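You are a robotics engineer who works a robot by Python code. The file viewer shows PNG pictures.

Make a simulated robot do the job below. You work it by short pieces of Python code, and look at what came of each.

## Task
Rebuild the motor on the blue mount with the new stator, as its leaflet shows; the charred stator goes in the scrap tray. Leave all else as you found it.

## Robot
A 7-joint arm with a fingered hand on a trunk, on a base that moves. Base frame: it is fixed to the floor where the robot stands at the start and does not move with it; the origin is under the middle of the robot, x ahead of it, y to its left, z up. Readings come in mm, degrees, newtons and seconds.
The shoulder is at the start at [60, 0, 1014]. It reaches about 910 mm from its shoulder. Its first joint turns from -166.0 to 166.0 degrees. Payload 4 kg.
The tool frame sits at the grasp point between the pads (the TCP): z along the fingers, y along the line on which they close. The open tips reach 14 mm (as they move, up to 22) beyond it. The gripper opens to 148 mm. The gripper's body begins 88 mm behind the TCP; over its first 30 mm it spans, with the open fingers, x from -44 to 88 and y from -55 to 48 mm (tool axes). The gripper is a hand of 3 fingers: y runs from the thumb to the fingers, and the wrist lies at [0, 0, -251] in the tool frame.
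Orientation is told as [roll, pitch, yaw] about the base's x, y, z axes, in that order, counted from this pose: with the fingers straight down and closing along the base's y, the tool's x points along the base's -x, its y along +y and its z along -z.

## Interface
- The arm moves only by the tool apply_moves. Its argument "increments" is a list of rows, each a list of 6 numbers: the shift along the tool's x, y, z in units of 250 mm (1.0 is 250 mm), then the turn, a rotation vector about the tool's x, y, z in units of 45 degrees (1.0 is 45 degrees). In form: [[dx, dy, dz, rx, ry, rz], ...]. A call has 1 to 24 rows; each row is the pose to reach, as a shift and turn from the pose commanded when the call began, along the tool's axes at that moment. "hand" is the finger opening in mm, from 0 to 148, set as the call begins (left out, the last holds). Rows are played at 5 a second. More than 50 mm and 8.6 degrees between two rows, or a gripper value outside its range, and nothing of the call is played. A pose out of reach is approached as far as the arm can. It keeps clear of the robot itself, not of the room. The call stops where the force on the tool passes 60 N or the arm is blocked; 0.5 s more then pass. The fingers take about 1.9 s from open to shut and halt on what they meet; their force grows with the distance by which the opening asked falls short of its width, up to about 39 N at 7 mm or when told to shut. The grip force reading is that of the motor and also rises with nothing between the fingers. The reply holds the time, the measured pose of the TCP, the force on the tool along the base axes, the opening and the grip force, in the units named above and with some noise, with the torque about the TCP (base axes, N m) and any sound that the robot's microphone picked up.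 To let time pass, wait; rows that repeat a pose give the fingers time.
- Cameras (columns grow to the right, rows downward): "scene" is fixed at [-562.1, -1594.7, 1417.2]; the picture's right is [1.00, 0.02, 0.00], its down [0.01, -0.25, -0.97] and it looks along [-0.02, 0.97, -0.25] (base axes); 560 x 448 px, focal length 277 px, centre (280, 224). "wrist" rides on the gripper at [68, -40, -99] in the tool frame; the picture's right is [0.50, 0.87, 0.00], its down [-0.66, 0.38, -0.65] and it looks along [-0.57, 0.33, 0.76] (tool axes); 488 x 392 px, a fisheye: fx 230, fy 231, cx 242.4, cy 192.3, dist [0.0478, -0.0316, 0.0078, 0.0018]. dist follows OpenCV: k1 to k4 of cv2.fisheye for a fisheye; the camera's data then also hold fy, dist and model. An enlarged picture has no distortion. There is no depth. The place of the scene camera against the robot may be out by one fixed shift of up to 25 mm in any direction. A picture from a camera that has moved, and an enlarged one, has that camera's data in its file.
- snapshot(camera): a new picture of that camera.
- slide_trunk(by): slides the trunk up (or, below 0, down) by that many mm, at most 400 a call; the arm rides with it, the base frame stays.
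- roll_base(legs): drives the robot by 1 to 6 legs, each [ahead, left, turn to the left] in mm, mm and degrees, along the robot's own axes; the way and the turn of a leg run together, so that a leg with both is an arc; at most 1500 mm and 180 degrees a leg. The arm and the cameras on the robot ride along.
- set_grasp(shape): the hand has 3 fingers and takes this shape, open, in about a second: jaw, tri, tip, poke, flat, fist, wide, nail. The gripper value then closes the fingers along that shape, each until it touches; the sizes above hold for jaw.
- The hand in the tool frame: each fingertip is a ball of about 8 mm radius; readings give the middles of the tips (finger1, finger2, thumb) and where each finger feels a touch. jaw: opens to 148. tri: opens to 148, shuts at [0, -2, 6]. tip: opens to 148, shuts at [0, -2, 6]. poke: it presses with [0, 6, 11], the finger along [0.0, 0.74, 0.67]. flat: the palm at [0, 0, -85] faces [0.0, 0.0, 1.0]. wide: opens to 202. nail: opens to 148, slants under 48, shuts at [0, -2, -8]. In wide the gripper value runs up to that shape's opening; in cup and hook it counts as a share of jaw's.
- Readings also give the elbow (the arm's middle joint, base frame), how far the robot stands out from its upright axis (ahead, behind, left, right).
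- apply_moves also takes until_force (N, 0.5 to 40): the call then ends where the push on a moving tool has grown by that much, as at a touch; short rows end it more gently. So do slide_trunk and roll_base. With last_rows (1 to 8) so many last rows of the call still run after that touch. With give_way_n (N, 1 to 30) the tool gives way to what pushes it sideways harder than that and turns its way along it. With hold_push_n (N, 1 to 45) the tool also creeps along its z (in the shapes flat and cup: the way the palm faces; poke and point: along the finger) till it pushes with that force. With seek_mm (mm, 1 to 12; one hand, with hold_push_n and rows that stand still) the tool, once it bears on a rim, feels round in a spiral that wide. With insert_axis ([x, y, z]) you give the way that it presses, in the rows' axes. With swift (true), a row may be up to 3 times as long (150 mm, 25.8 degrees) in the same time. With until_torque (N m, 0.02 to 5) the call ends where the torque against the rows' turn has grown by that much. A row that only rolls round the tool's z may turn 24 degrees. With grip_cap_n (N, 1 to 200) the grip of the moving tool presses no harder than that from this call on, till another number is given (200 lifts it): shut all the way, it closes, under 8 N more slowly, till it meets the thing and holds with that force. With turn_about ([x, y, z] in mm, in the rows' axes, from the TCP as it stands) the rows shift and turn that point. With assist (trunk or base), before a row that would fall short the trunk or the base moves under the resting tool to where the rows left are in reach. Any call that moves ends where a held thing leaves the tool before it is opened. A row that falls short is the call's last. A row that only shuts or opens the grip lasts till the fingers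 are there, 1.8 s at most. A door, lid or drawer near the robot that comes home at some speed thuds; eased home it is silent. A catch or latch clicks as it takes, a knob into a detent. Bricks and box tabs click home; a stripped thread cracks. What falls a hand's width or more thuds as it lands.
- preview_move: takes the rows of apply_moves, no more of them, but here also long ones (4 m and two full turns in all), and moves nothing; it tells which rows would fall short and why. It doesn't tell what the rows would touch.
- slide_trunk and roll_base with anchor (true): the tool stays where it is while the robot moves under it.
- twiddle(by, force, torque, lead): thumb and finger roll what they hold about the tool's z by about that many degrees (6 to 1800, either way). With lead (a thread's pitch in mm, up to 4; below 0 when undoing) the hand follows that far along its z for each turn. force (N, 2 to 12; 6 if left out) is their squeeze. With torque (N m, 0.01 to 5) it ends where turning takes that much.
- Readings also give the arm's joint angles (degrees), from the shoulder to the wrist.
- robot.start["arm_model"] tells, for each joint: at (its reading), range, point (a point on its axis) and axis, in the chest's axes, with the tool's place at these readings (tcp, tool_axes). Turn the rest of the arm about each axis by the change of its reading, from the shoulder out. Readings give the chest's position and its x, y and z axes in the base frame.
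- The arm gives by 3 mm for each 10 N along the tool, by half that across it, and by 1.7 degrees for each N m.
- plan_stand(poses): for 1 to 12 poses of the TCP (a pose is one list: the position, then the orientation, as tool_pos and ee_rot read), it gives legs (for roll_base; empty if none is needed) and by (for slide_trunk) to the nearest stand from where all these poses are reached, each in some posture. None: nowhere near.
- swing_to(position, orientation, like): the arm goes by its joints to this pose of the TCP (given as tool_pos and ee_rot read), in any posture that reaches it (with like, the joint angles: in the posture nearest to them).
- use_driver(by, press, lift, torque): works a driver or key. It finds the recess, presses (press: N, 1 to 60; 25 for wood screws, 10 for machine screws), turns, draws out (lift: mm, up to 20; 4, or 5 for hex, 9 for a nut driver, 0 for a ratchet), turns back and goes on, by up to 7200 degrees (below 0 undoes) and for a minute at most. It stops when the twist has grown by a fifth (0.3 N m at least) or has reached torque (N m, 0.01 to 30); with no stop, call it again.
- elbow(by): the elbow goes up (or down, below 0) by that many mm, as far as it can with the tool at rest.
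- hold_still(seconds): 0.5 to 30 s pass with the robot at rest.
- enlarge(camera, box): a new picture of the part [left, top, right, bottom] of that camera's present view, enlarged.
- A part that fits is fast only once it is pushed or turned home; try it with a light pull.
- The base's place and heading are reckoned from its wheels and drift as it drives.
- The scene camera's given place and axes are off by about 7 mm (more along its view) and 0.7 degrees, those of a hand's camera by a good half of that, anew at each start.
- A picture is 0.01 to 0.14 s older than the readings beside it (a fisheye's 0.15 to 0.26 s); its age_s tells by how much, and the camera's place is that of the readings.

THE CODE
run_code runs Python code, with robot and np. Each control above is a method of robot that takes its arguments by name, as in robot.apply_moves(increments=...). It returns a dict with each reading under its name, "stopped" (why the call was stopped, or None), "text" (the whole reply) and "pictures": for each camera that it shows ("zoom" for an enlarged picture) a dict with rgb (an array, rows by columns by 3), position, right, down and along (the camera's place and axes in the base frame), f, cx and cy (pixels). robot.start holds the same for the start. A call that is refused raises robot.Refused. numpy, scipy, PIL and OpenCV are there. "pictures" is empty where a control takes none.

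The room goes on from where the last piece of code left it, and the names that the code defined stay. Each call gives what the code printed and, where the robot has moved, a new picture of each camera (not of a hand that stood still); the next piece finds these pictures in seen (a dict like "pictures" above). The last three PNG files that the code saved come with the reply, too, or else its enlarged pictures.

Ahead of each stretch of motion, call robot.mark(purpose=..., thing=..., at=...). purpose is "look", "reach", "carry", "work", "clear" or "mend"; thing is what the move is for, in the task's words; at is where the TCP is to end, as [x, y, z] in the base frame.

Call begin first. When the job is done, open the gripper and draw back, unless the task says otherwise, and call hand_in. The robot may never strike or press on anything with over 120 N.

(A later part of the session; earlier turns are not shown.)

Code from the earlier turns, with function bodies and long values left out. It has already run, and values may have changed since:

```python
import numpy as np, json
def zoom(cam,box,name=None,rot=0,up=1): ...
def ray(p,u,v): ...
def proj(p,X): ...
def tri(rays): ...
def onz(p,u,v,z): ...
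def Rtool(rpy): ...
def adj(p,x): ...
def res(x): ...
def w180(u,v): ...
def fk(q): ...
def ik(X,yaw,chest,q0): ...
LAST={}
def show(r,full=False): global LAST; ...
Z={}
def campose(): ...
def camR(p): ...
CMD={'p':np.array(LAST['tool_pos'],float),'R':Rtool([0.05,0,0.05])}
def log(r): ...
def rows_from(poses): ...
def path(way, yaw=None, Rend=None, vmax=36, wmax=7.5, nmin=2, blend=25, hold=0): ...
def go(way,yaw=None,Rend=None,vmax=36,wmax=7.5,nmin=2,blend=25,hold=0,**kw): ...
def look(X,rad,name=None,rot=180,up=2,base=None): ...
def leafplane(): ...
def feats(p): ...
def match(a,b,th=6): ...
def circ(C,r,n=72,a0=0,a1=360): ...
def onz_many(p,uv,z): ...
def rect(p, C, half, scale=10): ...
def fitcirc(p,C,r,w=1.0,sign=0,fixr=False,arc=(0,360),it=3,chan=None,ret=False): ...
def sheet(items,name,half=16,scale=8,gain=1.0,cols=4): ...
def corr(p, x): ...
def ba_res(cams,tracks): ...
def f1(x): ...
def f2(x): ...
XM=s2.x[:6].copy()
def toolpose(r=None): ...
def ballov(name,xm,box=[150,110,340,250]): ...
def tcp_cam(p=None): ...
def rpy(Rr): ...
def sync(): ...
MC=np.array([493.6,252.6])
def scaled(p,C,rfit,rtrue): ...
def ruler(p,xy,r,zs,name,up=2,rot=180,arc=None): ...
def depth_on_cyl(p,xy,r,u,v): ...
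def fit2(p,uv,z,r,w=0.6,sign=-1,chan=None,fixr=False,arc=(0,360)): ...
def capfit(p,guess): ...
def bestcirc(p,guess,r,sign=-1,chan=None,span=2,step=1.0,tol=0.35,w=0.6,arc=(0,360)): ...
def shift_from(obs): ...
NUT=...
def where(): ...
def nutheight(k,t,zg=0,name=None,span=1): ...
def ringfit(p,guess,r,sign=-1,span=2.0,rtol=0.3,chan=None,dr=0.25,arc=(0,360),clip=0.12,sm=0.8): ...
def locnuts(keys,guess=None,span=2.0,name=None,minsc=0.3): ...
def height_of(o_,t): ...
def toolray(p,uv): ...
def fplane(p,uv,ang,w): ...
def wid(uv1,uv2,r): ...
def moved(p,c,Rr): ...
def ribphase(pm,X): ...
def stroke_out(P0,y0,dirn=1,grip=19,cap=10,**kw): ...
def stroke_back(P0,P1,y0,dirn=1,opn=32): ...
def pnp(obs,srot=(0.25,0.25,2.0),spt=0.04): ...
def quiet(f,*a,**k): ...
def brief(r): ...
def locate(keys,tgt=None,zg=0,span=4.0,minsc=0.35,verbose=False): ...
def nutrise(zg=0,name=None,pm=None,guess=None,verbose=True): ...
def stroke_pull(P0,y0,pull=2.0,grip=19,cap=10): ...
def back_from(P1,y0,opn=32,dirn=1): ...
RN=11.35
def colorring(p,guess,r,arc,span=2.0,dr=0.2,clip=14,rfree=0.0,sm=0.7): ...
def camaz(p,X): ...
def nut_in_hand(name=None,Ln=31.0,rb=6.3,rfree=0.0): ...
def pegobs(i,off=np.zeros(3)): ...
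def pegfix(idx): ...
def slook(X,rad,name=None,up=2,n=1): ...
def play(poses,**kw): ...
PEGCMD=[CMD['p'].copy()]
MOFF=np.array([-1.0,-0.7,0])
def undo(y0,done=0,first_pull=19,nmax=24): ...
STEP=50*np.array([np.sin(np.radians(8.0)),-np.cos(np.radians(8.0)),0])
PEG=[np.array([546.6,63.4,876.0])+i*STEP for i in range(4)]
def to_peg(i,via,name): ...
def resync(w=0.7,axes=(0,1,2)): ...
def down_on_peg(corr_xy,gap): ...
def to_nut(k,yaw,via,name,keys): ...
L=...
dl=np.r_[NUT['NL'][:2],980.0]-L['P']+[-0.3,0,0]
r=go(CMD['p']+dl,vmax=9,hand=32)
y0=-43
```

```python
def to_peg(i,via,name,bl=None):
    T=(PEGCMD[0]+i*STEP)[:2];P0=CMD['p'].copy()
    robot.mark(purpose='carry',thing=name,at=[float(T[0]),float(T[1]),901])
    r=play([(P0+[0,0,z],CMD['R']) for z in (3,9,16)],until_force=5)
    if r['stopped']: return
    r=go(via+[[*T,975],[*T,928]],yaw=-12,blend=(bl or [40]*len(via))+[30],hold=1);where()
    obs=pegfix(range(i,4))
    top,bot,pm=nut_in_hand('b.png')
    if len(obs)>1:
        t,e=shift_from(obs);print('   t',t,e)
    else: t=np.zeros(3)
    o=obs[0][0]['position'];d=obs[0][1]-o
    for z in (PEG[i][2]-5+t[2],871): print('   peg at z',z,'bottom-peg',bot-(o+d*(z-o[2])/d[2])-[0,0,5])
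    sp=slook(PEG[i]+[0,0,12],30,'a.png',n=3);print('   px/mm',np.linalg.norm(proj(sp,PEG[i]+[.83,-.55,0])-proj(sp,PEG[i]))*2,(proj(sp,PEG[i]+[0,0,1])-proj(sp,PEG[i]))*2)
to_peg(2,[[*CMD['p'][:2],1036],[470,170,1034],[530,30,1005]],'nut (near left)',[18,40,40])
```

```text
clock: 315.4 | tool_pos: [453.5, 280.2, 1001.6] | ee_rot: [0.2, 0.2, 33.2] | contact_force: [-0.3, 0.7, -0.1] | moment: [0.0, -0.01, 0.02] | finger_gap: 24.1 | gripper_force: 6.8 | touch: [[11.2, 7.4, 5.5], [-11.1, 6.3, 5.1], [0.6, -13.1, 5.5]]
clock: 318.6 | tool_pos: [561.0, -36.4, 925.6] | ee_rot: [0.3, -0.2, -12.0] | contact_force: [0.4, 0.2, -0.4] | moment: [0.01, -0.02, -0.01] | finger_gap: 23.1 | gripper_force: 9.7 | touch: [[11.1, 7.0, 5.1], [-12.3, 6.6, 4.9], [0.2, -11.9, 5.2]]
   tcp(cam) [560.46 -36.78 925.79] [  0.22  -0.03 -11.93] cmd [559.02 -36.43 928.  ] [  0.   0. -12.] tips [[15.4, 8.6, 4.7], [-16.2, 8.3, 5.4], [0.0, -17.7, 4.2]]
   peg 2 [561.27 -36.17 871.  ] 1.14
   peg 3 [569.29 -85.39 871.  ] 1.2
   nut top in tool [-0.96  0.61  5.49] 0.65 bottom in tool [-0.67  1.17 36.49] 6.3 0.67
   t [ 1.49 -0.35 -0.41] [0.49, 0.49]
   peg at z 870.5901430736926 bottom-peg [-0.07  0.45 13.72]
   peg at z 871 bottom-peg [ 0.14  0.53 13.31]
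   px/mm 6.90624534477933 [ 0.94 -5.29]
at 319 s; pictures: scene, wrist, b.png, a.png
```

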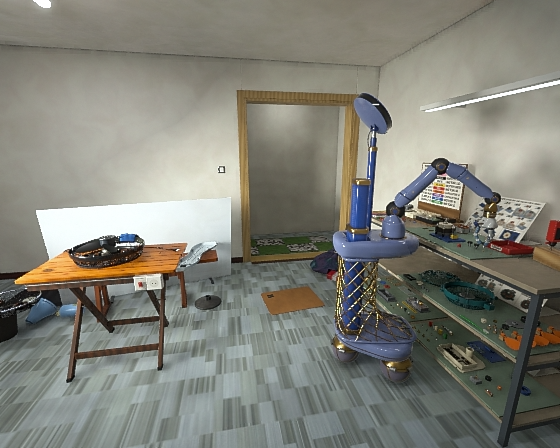

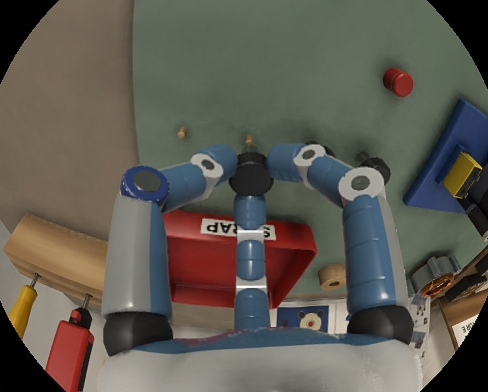

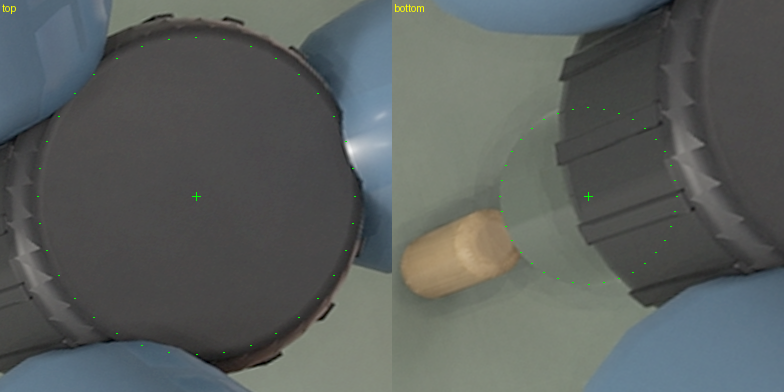

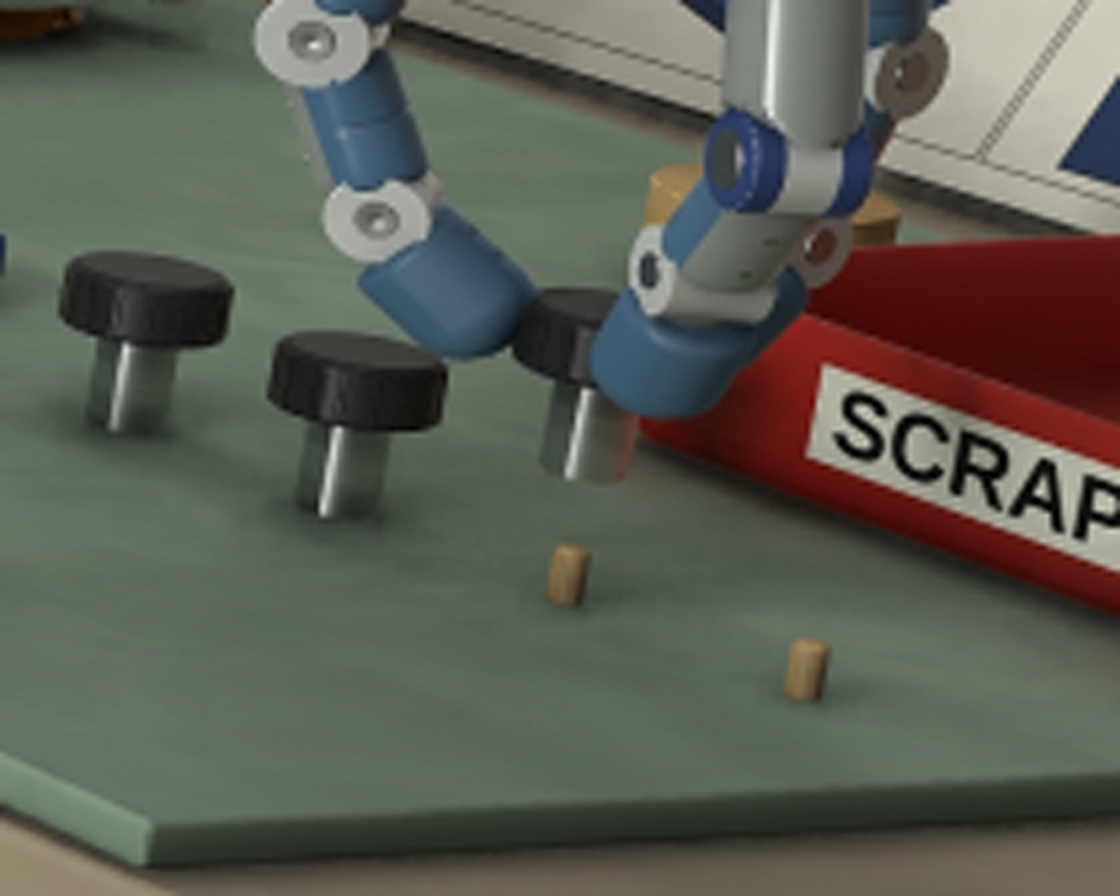

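```python
resync(0.6,(2,))
if down_on_peg([0,-0.4],14.3):
    PEGCMD.append(CMD['p'].copy())
    MOFF=np.array([-1.6,-1.2,0])
    to_nut('FL',-13,[[540,130,1028]],'nut (far left)',None)
    P,R=tcp_cam();pm=corr(look(NUT['FL'],22),XM);b=ringfit(pm,NUT['FL'],11.42,span=3,rtol=0.3);print(b,'nut-tcp',b[0]-P,scaled(pm,b[0],b[1],RN)-P)
    look([*MC,960],70,'a.png')
```

```text
clock: 321.1 | tool_pos: [560.9, -36.1, 902.3] | ee_rot: [0.2, -0.2, -12.0] | contact_force: [0.2, -1.1, 2.0] | moment: [-0.03, 0.02, -0.01] | finger_gap: 23.7 | gripper_force: 10.4 | touch: [[10.8, 6.9, 5.1], [-12.0, 7.5, 4.4], [0.6, -12.2, 6.4]] | stopped in row 10: the force on the tool changed by as much as was asked; the commanded pose now lies on the row's line, as far along as the tool got
   tcp(cam) [559.98 -35.93 901.27] [  0.21  -0.1  -11.93] cmd [559.02 -36.83 902.34] [  0.   0. -12.] tips [[15.4, 8.6, 4.7], [-16.2, 8.3, 5.4], [0.0, -17.7, 4.2]]
went down 23.912584300237654 expected 24.3
clock: 322.5 | tool_pos: [560.8, -36.0, 901.8] | ee_rot: [0.3, -0.2, -12.0] | contact_force: [0.2, 1.1, 0.0] | mean force: [0.21, -0.07, 0.67] | moment: [-0.02, 0.0, 0.01] | finger_gap: 37.7 | gripper_force: 0.0
clock: 325.6 | tool_pos: [521.6, 291.1, 1000.0] | ee_rot: [-0.2, 0.2, -12.6] | contact_force: [-0.6, 0.3, 0.5] | moment: [-0.02, -0.03, 0.0] | finger_gap: 37.8 | gripper_force: 0.0
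   tcp(cam) [ 521.06  291.91 1000.86] [ -0.01   0.2  -12.55] cmd [ 520.45  290.15 1000.  ] [  0.   0. -13.] tips [[22.0, 12.4, 3.9], [-23.3, 13.0, 6.1], [0.5, -25.5, 4.7]]
(array([519.86, 290.87, 974.3 ]), np.float64(11.286), np.float64(1.0)) nut-tcp [ -1.2   -1.05 -26.56] [ -0.79  -0.89 -27.27]
at 326 s; pictures: scene, wrist, a.png
```

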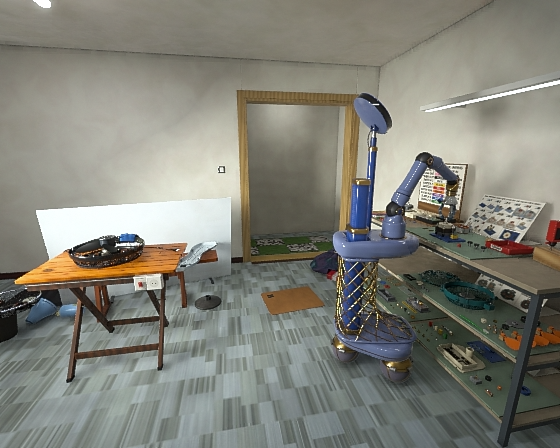

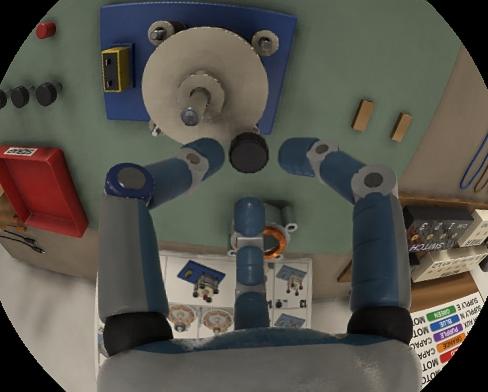

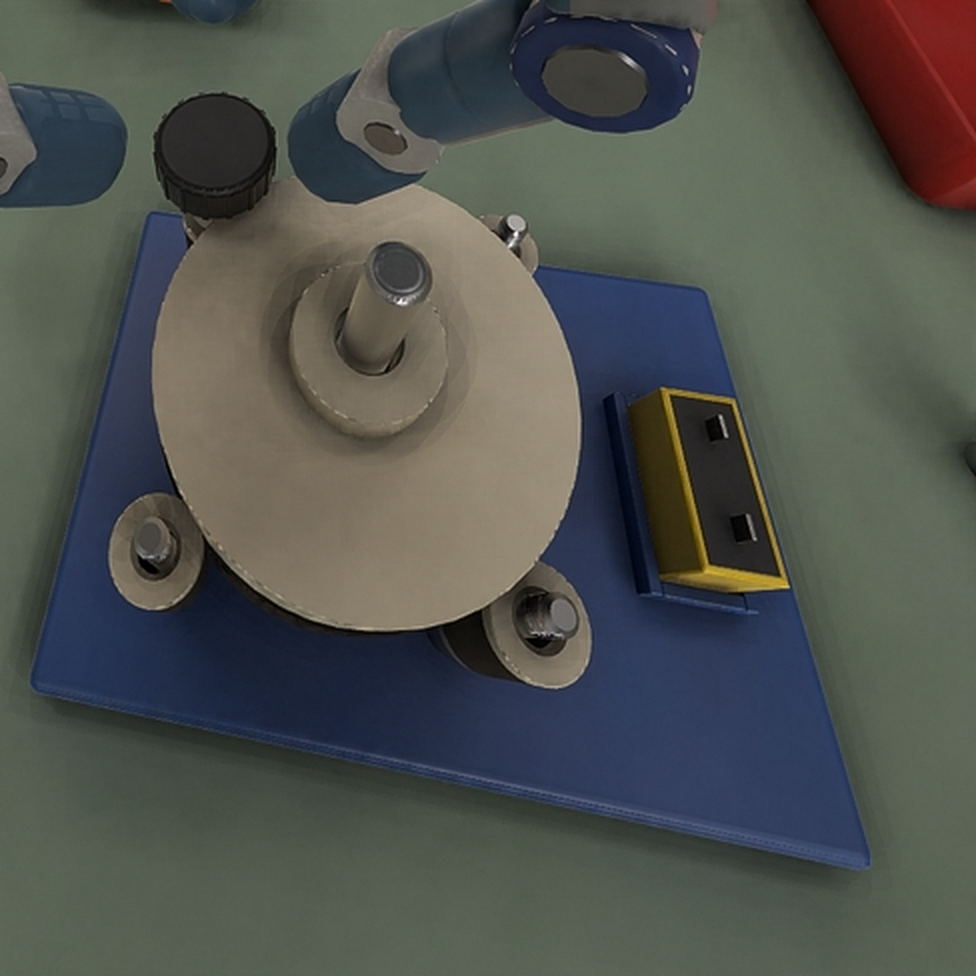

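```python
Z['Q_motor']=corr(look([*MC,950],72),XM)
for k in ['NL','NR','FR']: Z['Q_'+k]=corr(look([*NUT[k][:2],950],16),XM)
Z['Q_FL']=pm;Z['Q_shaft']=corr(look([*MC,985],26),XM);Z['Q_strips']=corr(look([478,446,870],55),XM)
r=go(CMD['p']+[-1.2,-1.0,-21.0],vmax=9,hand=32);where()
h0=nutrise(0)[0]
robot.mark(purpose='work',thing='nut (far left)',at=list(map(float,CMD['p'])))
y0=-13
if np.linalg.norm(r['contact_force'])<3:
    ok=undo(y0,first_pull=20);where()
look(NUT['FL']-[0,0,12],32,'a.png');
```

```text
clock: 326.9 | tool_pos: [519.4, 290.3, 978.8] | ee_rot: [-0.2, 0.2, -12.6] | contact_force: [-0.7, 0.0, 0.4] | moment: [0.02, -0.02, 0.01] | finger_gap: 32.0 | gripper_force: 0.0
   tcp(cam) [519.74 288.49 979.89] [  0.01   0.18 -12.43] cmd [519.25 289.15 979.  ] [  0.   0. -13.] tips [[19.1, 12.0, 5.9], [-20.9, 11.5, 5.8], [0.2, -23.9, 6.3]]
   top-to-lug 37.00 nut-tcp [ 1.16  0.46 -4.85] r 11.424 0.99
3 F[1.7, 0.5, 0.3] M-0.02 gap 22.2 g 10.0 z 979.4   | h 38.20 [ 1.64  0.88 -5.64] 0.99 F[0.0, -0.4, -0.4] M-0.03 gap 32.3 g 0.1 z 980.7  
6 F[1.1, -1.6, 0.4] M-0.03 gap 25.8 g 7.0 z 980.5   | h 39.90 [ 1.68  0.44 -5.5 ] 0.99 F[-1.0, 0.0, 1.1] M0.0 gap 31.6 g 0.1 z 981.2  
9 F[0.1, 0.0, 0.4] M-0.05 gap 25.1 g 7.5 z 980.4   | h 42.40 [ 0.84  0.72 -5.04] 0.99 F[-0.9, -1.2, 0.1] M0.02 gap 31.6 g 0.1 z 980.6  
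12 F[0.5, 0.2, 0.1] M-0.02 gap 24.7 g 6.8 z 979.0   | h 42.15 [ 1.01  0.73 -5.48] 0.99 F[0.6, 0.6, -0.1] M0.0 gap 33.8 g 0.0 z 981.3  
15 F[0.7, 0.3, 1.4] M-0.03 gap 25.2 g 10.2 z 981.1   | h 42.05 [ 1.69  0.05 -5.09] 0.99 F[0.0, 0.6, 0.6] M0.0 gap 31.9 g 0.2 z 981.9  
18 F[0.2, -0.8, -0.2] M-0.05 gap 23.4 g 9.7 z 981.9   | h 44.05 [ 0.24  0.92 -4.27] 0.99 F[-0.8, -0.2, 0.1] M0.0 gap 31.6 g 0.0 z 982.1  
19 F[-0.4, 1.3, -0.5] M0.0 gap 24.5 g 10.2 z 983.8   | h 47.90 [ 0.83  0.77 -5.33] 0.99 F[0.1, 0.0, -0.7] M-0.03 gap 33.0 g 0.2 z 983.2  
20 F[0.9, 0.3, 0.3] M0.01 gap 24.0 g 7.2 z 985.0   free
   tcp(cam) [520.01 289.31 984.47] [ 0.1 -0.  63.2] cmd [520.47 288.99 984.85] [ 0.  0. 63.] tips [[16.4, 8.5, 4.7], [-15.2, 8.3, 5.4], [0.7, -17.7, 5.0]]
at 405 s; pictures: scene, wrist, a.png
```

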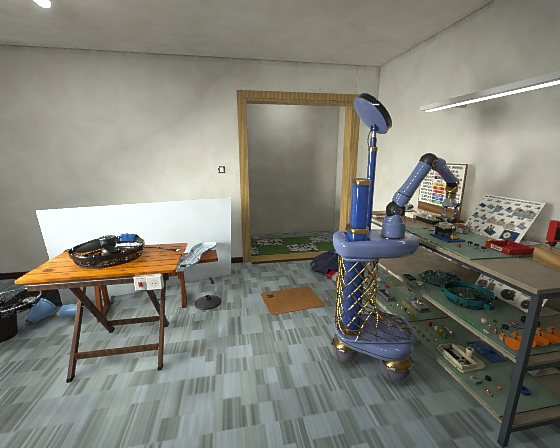

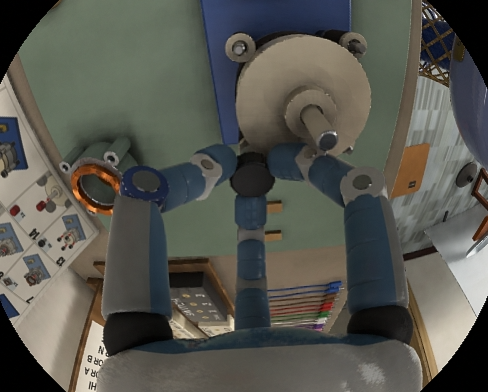

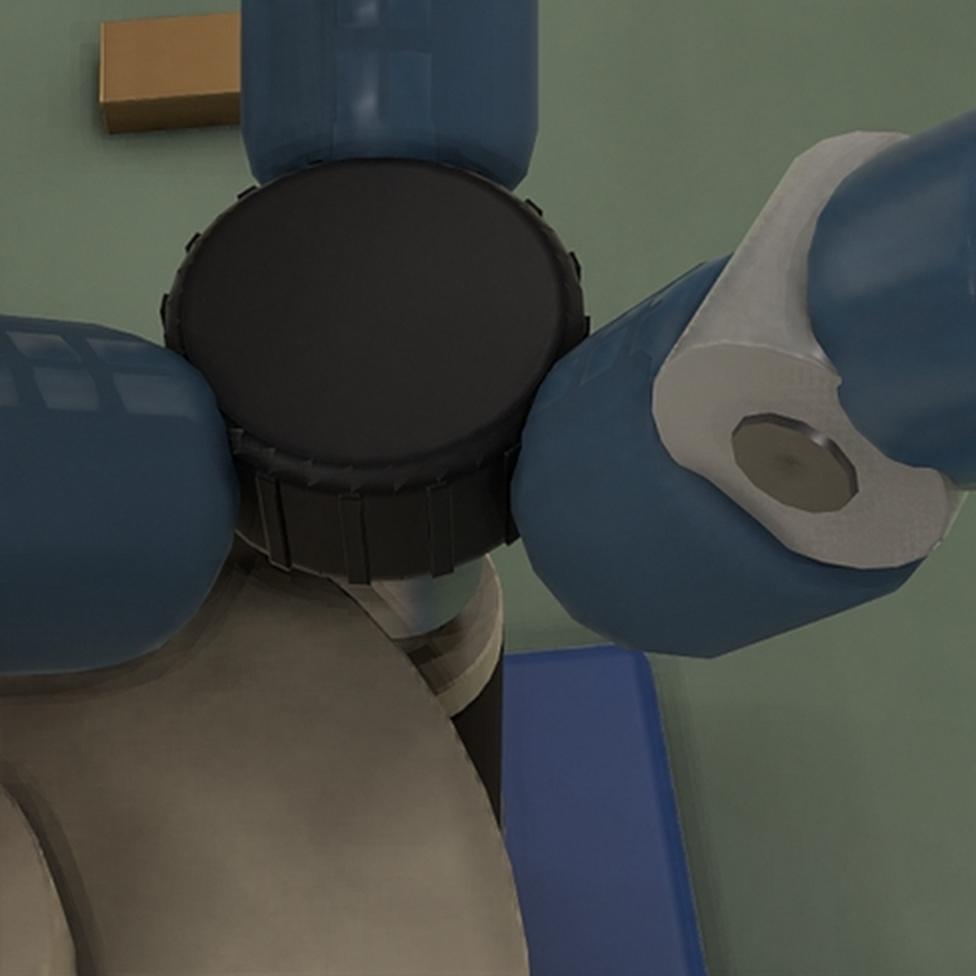

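```python
to_peg(3,[[*CMD['p'][:2],1036],[542,170,1034],[560,-20,1005]],'nut (far left)',[18,40,40])
```

```text
clock: 406.6 | tool_pos: [519.2, 289.7, 1002.1] | ee_rot: [0.2, 0.1, 62.9] | contact_force: [0.5, -0.4, 0.2] | moment: [0.01, 0.01, -0.01] | finger_gap: 25.3 | gripper_force: 7.4 | touch: [[12.3, 6.1, 5.0], [-10.5, 6.6, 4.9], [0.3, -13.8, 4.7]]
clock: 410.2 | tool_pos: [566.2, -85.0, 927.8] | ee_rot: [-0.1, 0.2, -12.0] | contact_force: [-0.1, 0.0, -0.6] | moment: [0.0, -0.01, 0.0] | finger_gap: 24.7 | gripper_force: 6.9 | touch: [[11.0, 6.7, 5.0], [-11.3, 7.7, 5.0], [1.0, -12.7, 4.6]]
   tcp(cam) [565.65 -86.02 927.22] [ -0.08   0.11 -11.99] cmd [565.98 -85.94 928.  ] [  0.   0. -12.] tips [[15.9, 10.4, 5.4], [-15.3, 9.0, 4.8], [0.0, -19.1, 4.8]]
   peg 3 [568.07 -86.18 871.  ] 0.98
   nut top in tool [0.   0.46 4.19] 0.98 bottom in tool [ 0.09  0.5  35.19] 6.3 0.66
   peg at z 871.0 bottom-peg [-2.47  0.63 16.04]
   peg at z 871 bottom-peg [-2.47  0.63 16.04]
   px/mm 7.211814331541739 [ 1.01 -5.44]
at 410 s; pictures: scene, wrist, b.png, a.png
```

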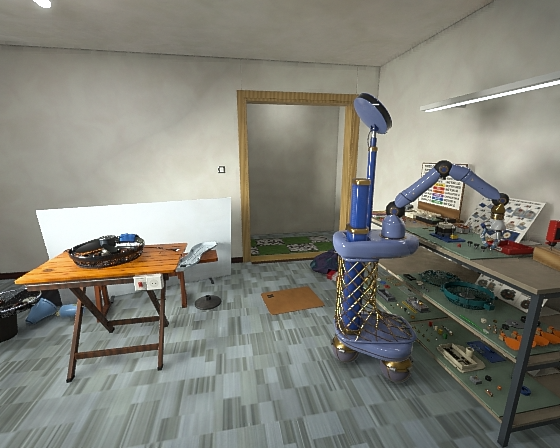

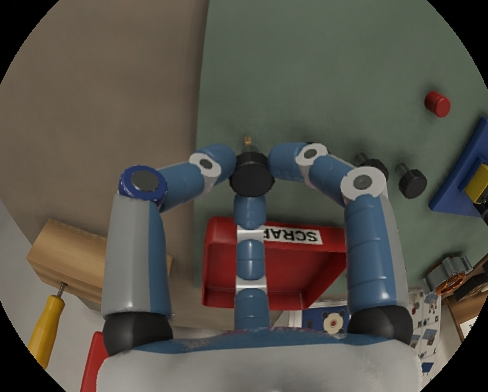

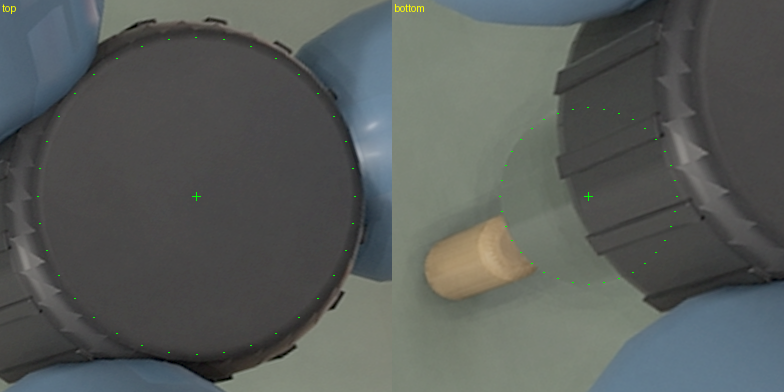

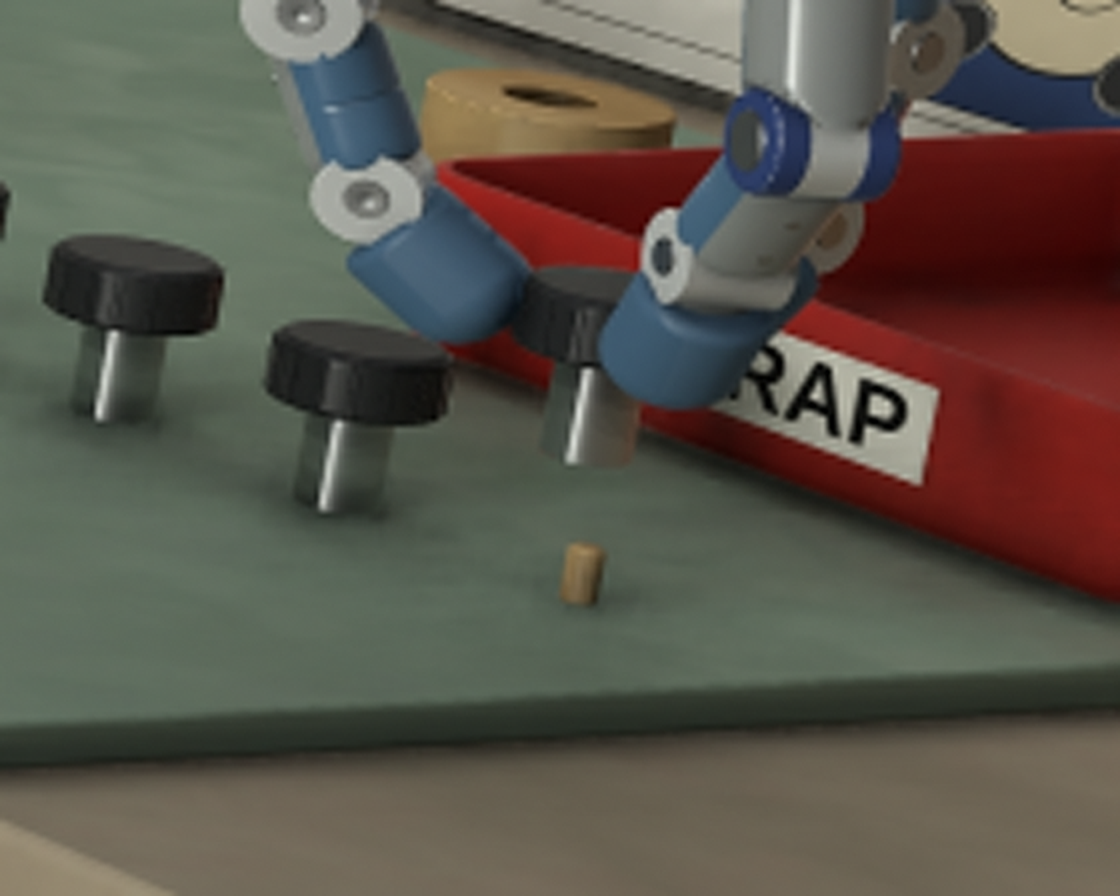

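```python
if down_on_peg([2.6,-0.5],17):
    PEGCMD.append(CMD['p'].copy())
    robot.mark(purpose='clear',thing='nut on its peg',at=[568,-86,930])
    r=play([(CMD['p'],CMD['R'])],hand=36)
    r=go([*CMD['p'][:2],935],vmax=20)
    MOFF=np.array([-1.5,-1.3,0]);UA=np.array([np.cos(np.radians(8.7)),np.sin(np.radians(8.7)),0])
    T=MC+MOFF[:2]+3*UA[:2]
    robot.mark(purpose='reach',thing='front shield',at=[float(T[0]),float(T[1]),962])
    r=go([[*CMD['p'][:2]+[-5,20],990],[515,150,1035],[*T,1035],[*T,995]],yaw=-21.3,blend=[45,40,16],hold=1,hand=98);where()
    Z['R_motor']=corr(look([*MC,955],72,'a.png'),XM)
    sp=slook([*MC,975],75,'b.png')
```

```text
clock: 413.0 | tool_pos: [570.0, -84.4, 900.9] | ee_rot: [-0.1, 0.1, -12.0] | contact_force: [0.2, 0.2, 0.3] | moment: [-0.01, 0.03, 0.05] | finger_gap: 25.7 | gripper_force: 9.1 | touch: [[11.8, 6.8, 5.6], [-10.4, 7.6, 4.7], [1.4, -12.5, 5.2]] | stopped in row 11: the force on the tool changed by as much as was asked; the commanded pose now lies on the row's line, as far along as the tool got
   tcp(cam) [568.36 -85.94 900.85] [ -0.06   0.1  -11.96] cmd [568.58 -86.44 901.17] [  0.   0. -12.] tips [[16.5, 8.9, 4.8], [-15.3, 9.0, 4.8], [-0.3, -18.2, 4.3]]
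went down 26.637051118021418 expected 27
clock: 414.5 | tool_pos: [570.1, -84.4, 900.7] | ee_rot: [-0.1, 0.1, -12.0] | contact_force: [0.1, -0.1, -0.1] | mean force: [-0.13, 0.15, 0.2] | moment: [0.01, -0.01, -0.02] | finger_gap: 35.1 | gripper_force: 0.0
clock: 415.5 | tool_pos: [570.0, -84.3, 933.3] | ee_rot: [-0.1, 0.1, -12.0] | contact_force: [0.4, 0.2, -0.2] | moment: [-0.02, 0.03, -0.02] | finger_gap: 35.0 | gripper_force: 0.1
clock: 418.7 | tool_pos: [493.4, 251.8, 994.3] | ee_rot: [0.2, 0.2, -21.3] | contact_force: [0.3, 0.0, -0.5] | moment: [0.02, 0.04, 0.03] | finger_gap: 98.1 | gripper_force: 0.1
   tcp(cam) [493.36 252.46 995.03] [  0.3    0.33 -21.3 ] cmd [495.07 251.75 995.  ] [  0.    0.  -21.3] tips [[49.4, 27.5, 6.7], [-49.5, 28.4, 5.7], [-0.1, -56.9, 6.2]]
at 419 s; pictures: scene, wrist, a.png, b.png
```

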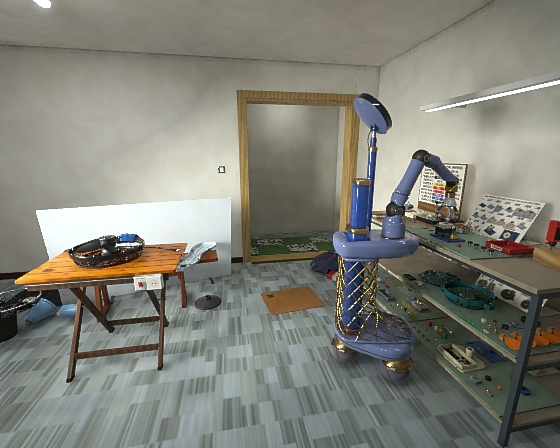

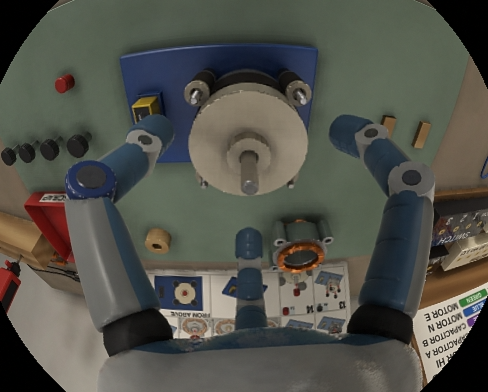

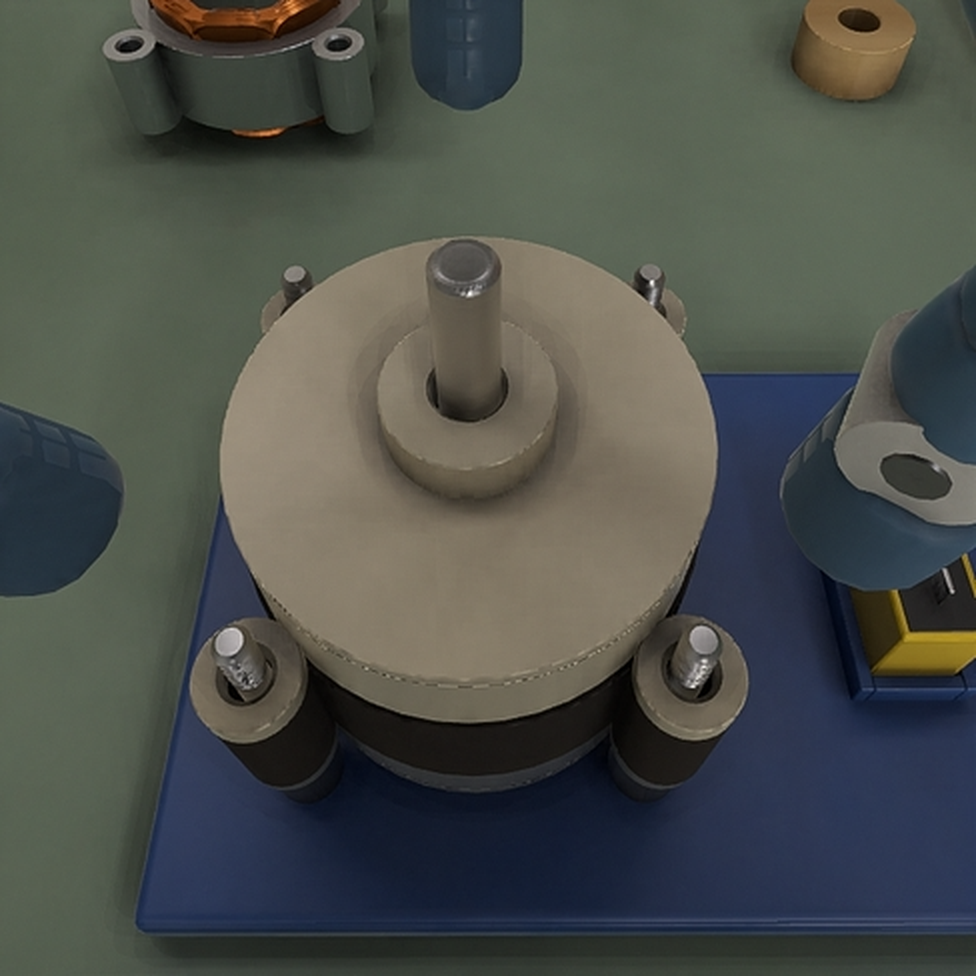

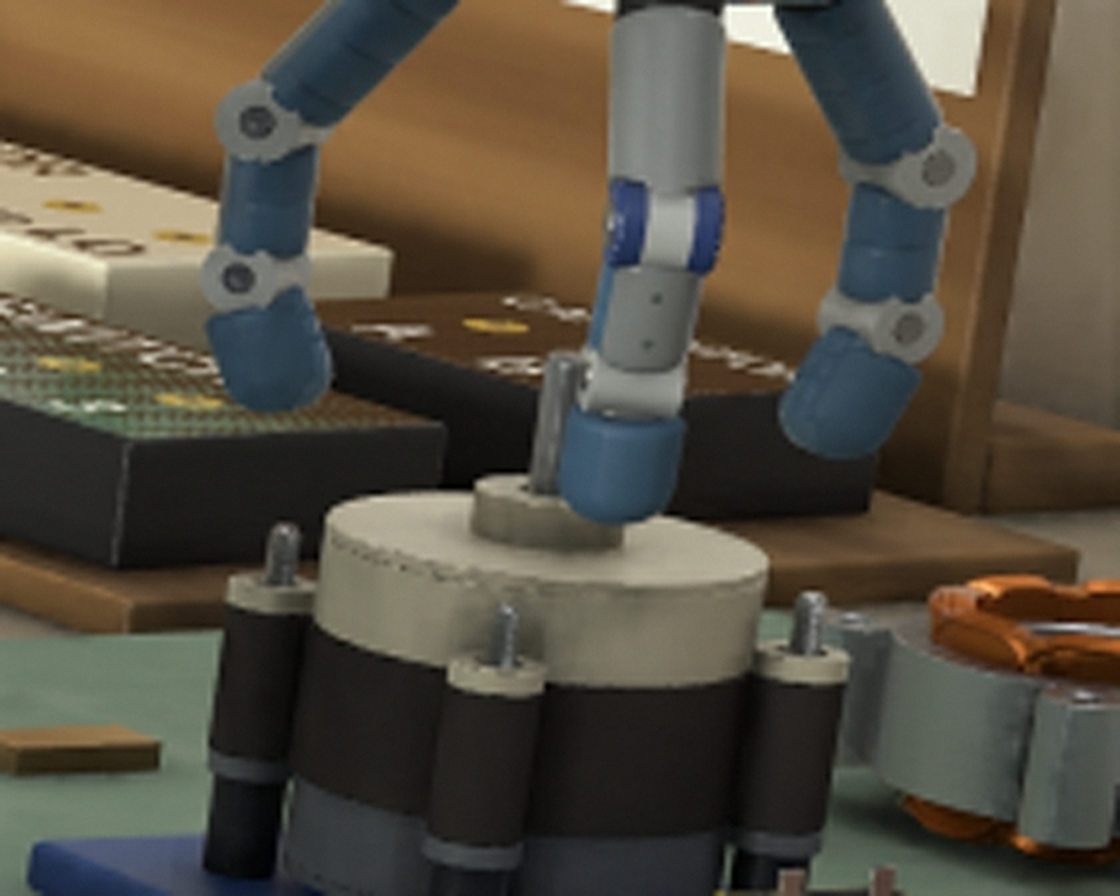

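```python
ZS=955.3
STUD={k:np.r_[MC+48.1*np.array([np.cos(np.radians(a)),np.sin(np.radians(a))]),ZS] for k,a in dict(FL=53.7,NL=143.7,NR=233.7,FR=323.7).items()}
def studloc(keys=('NL','NR','FL','FR'),name=None,span=3.5,off=None,srot=(0.2,0.2,0.6)):
    obs=[];items=[];off=MOFF if off is None else off
    for k in keys:
        g=STUD[k]+off;pm=corr(look(g,12),XM);b=colorring(pm,g,1.9,(0,354),span=span,dr=0.18,clip=25)
        items.append((k+' %.2f'%b[2],pm,b[0],1.9));obs.append((pm,b[0],STUD[k]))
    if name: sheet(items,name,half=7,scale=18)
    c,Rr,e=pnp(obs,srot=srot,spt=0.08);p0=obs[0][0];P,R=tcp_cam()
    out=dict(P=c+Rr@(P-p0['position']),R=Rr@R,c=c,Rr=Rr,e=e,o=p0['position'])
    print('   in motor frame',out['P'],rpy(out['R']),'e',e,'cmd-motor',CMD['p']-out['P'])
    return out
L=studloc(name='a.png')
def mv(p,L): return moved(p,L['c'],L['Rr'])
pm=mv(Z['R_motor'],L)
Z['R_motor_m']=pm
for z,r_ in [(960.5,39.8),(970.3,13.8),(1000,3.8)]: print(z,colorring(pm,[*MC,z],r_,(0,354),span=1.5,rfree=0.2))
Z['R_ring']=mv(corr(look([714,135,880],30,'b.png'),XM),L)
Z['R_stator']=mv(corr(look([683,362,895],65,'c.png'),XM),L)
ps_=Z['P_strips']
for nm,cs in [('strip1',[(399,312),(490,282),(453,461),(357,495)]),('strip2',[(721,205),(798,180),(797,335),(713,367)])]:
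    X=np.array([onz(ps_,*w180(*c),872) for c in cs]);print(nm,X.mean(0),X)
```

```text
in motor frame [495.37 253.56 994.25] [  0.15   0.29 -21.29] e 0.016 cmd-motor [-0.3  -1.8   0.75]
960.5 (array([492.73, 252.45, 960.5 ]), np.float64(39.769), np.float64(0.95))
970.3 (array([492.73, 252.51, 970.3 ]), np.float64(13.869), np.float64(0.7))
1000 (array([ 493.18,  252.26, 1000.  ]), np.float64(4.074), np.float64(0.85))
strip1 [479.28 479.64 872.  ] [[495.6  490.38 872.  ]
 [498.01 474.17 872.  ]
 [462.82 469.32 872.  ]
 [460.68 484.68 872.  ]]
strip2 [488.27 419.94 872.  ] [[504.71 430.4  872.  ]
 [506.92 414.86 872.  ]
 [472.03 409.6  872.  ]
 [469.41 424.9  872.  ]]
at 419 s; pictures: a.png, b.png, c.png
```

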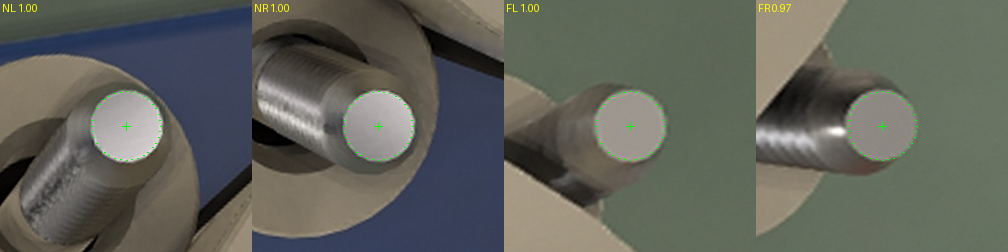

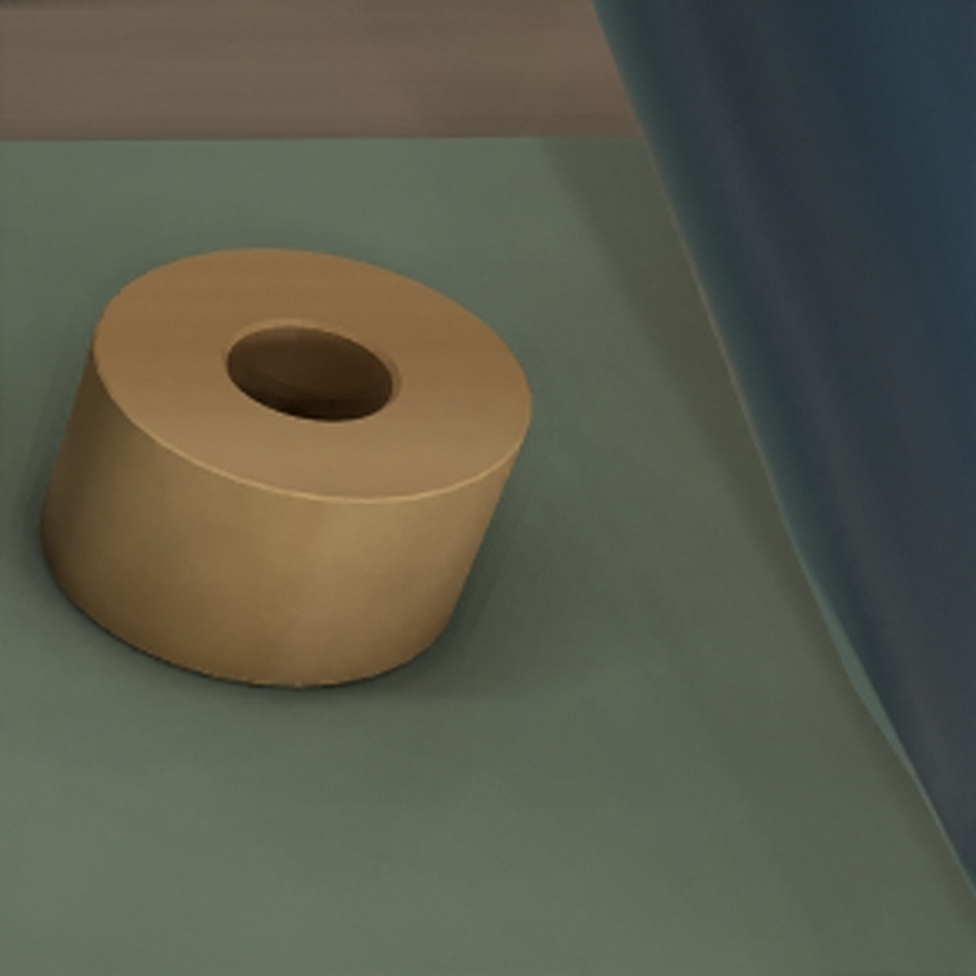

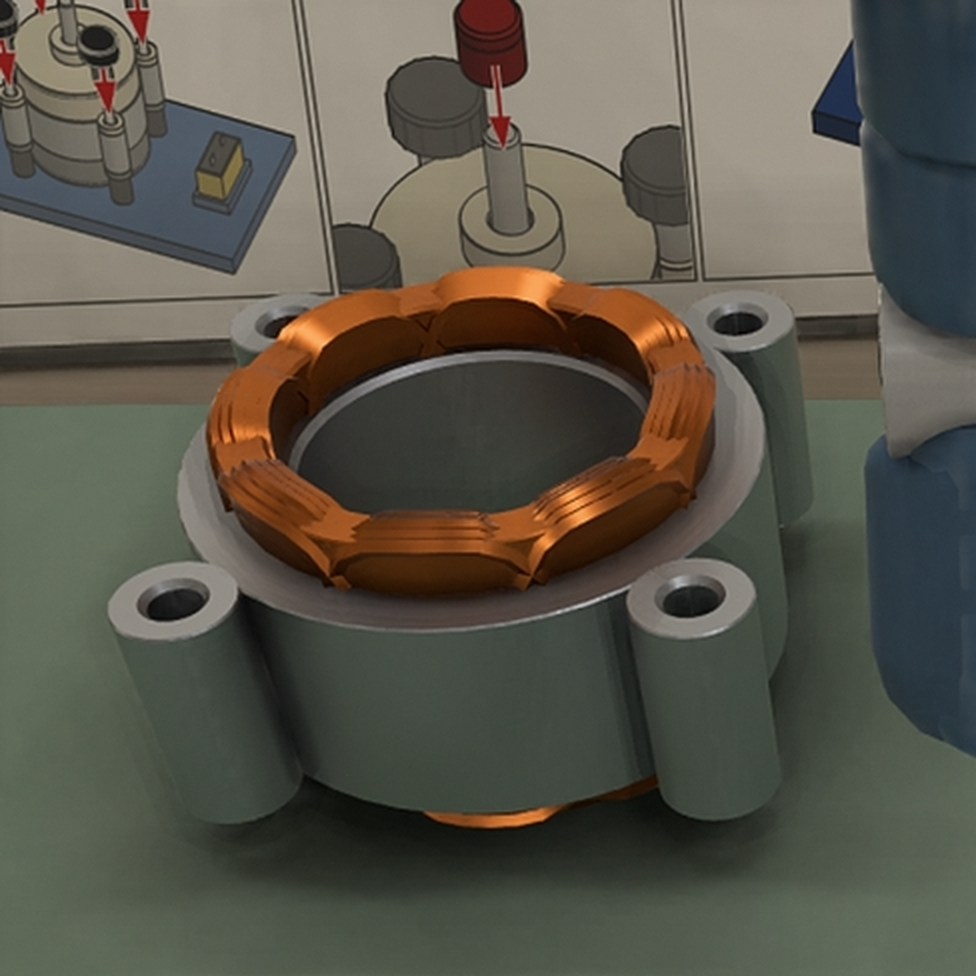

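```python
ZS=956.3
for k in STUD: STUD[k][2]=ZS
Pm=L['P']+[0,0,1.0]
tg=np.r_[MC+3.5*UA[:2],961.0]
r=go(CMD['p']+tg-Pm,vmax=13,until_force=None) if False else go(CMD['p']+tg-Pm,vmax=13);where()
if np.linalg.norm(r['contact_force'])<3:
    r=play([(CMD['p'],CMD['R'])]*2,hand=72,grip_cap_n=10);where()
Z['S_motor']=corr(look([*MC,950],72,'a.png'),XM)
sp=slook([*MC,965],75,'b.png')
```

```text
clock: 419.9 | tool_pos: [496.1, 253.2, 961.6] | ee_rot: [0.2, 0.2, -21.3] | contact_force: [0.0, -0.1, -1.3] | moment: [0.02, 0.0, -0.04] | finger_gap: 98.1 | gripper_force: 0.0
   tcp(cam) [495.76 252.45 960.35] [  0.25   0.19 -21.34] cmd [496.76 251.33 960.75] [  0.    0.  -21.3] tips [[49.4, 27.5, 6.7], [-49.5, 28.4, 5.7], [-0.1, -56.9, 6.2]]
clock: 421.3 | tool_pos: [493.1, 254.2, 962.8] | ee_rot: [-0.1, 0.3, -21.8] | contact_force: [-8.8, 4.3, 5.4] | mean force: [-4.52, 1.98, 2.7] | moment: [-0.05, 0.04, -0.37] | finger_gap: 77.6 | gripper_force: 10.3 | touch: [-, -, [7.0, -49.7, 5.4]]
   tcp(cam) [491.99 254.14 962.64] [  0.     0.31 -21.71] cmd [496.76 251.33 960.75] [  0.    0.  -21.3] tips [[37.7, 20.4, 6.4], [-39.1, 26.2, 5.9], [-0.2, -49.2, 5.7]]
at 421 s; pictures: scene, wrist, a.png, b.png
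```

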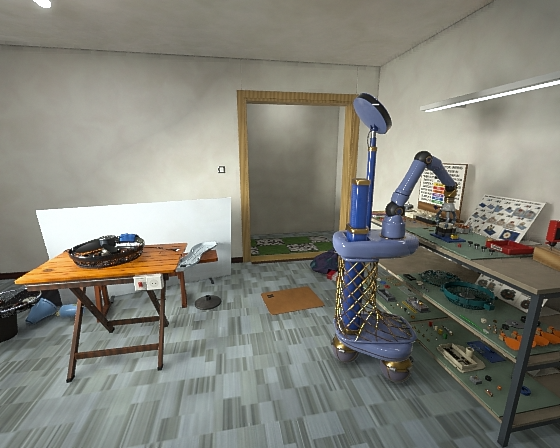

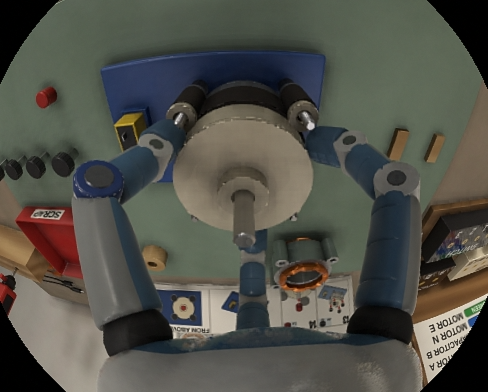

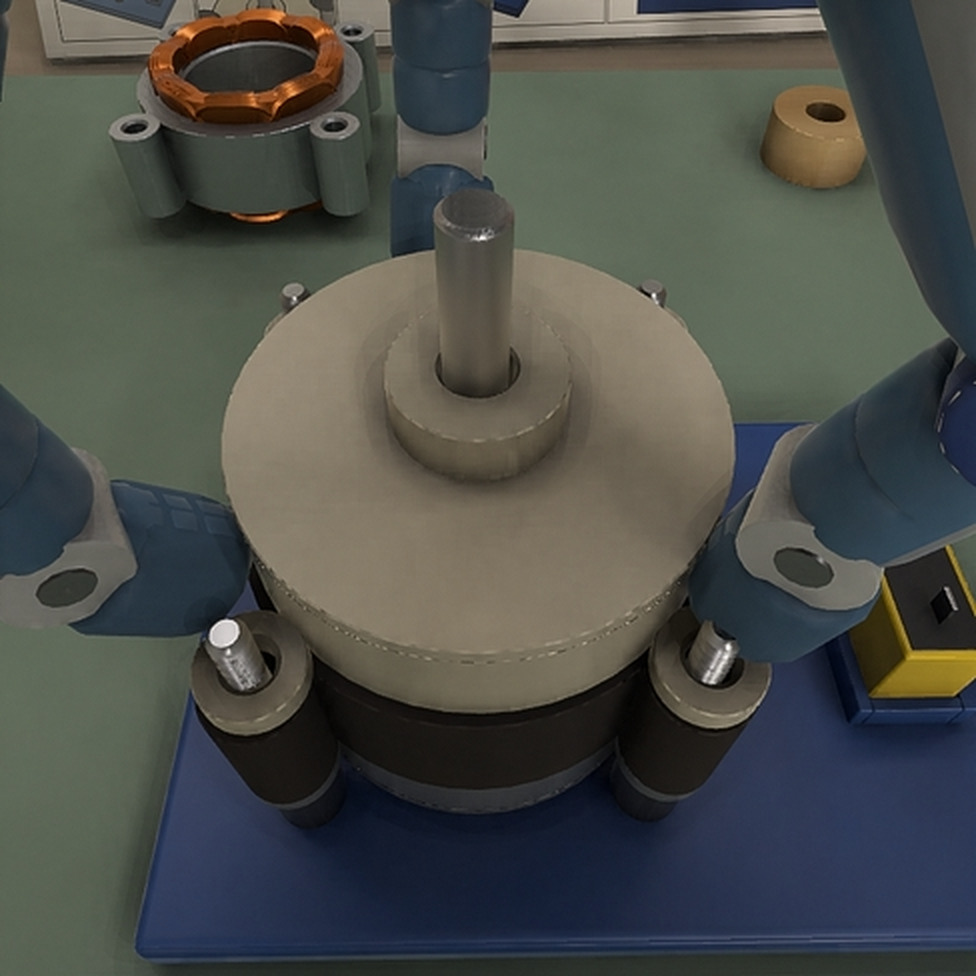

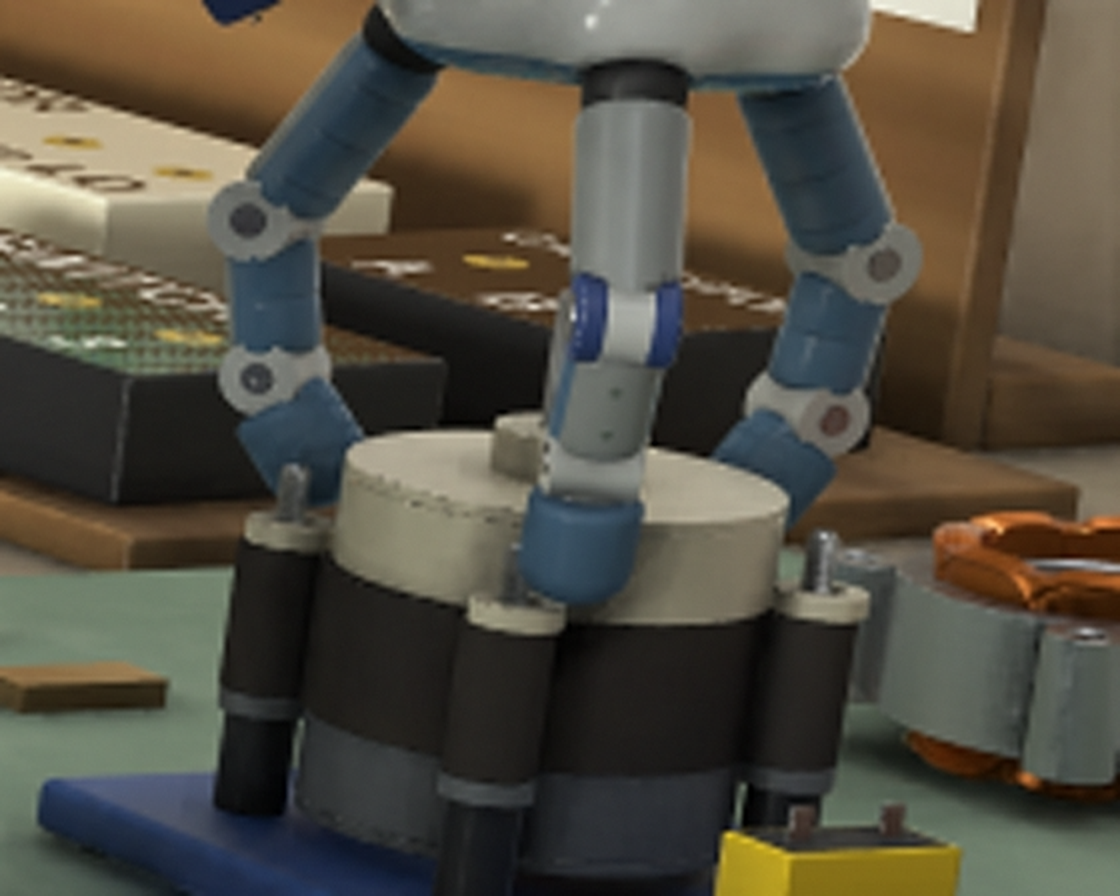

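```python
L=studloc(keys=('NL','FL','FR'),name='a.png',srot=(0.3,0.3,0.6))
def tipsrel(L):
    for nm,t_ in zip(('f1','f2','th'),LAST['fingertips']):
        X=L['P']+L['R']@np.array(t_);d=X[:2]-MC
        print('  ',nm,X,'r %.1f ang %.1f'%(np.linalg.norm(d),np.degrees(np.arctan2(d[1],d[0]))),'stud dist %.1f'%min(np.linalg.norm(X[:2]-s_[:2]) for s_ in STUD.values()))
tipsrel(L)
pm=mv(Z['S_motor'],L);print(colorring(pm,[*MC,960.3],39.8,(0,354),span=2,rfree=0.2))
look(STUD['NR'],25,'b.png');look(STUD['NL']+[8,8,0],25,'c.png');
```

```text
in motor frame [491.76 256.33 963.67] [ -0.12   0.27 -21.84] e 0.008 cmd-motor [ 5.   -5.   -2.92]
   f1 [464.32 289.29 957.41] r 46.9 ang 128.6 stud dist 12.5
   f2 [537.77 266.1  957.53] r 46.2 ang 17.0 stud dist 29.7
   th [473.61 210.59 958.08] r 46.5 ang -115.4 stud dist 9.1
(array([494.94, 252.26, 960.3 ]), np.float64(40.198), np.float64(0.88))
at 421 s; pictures: a.png, b.png, c.png
```

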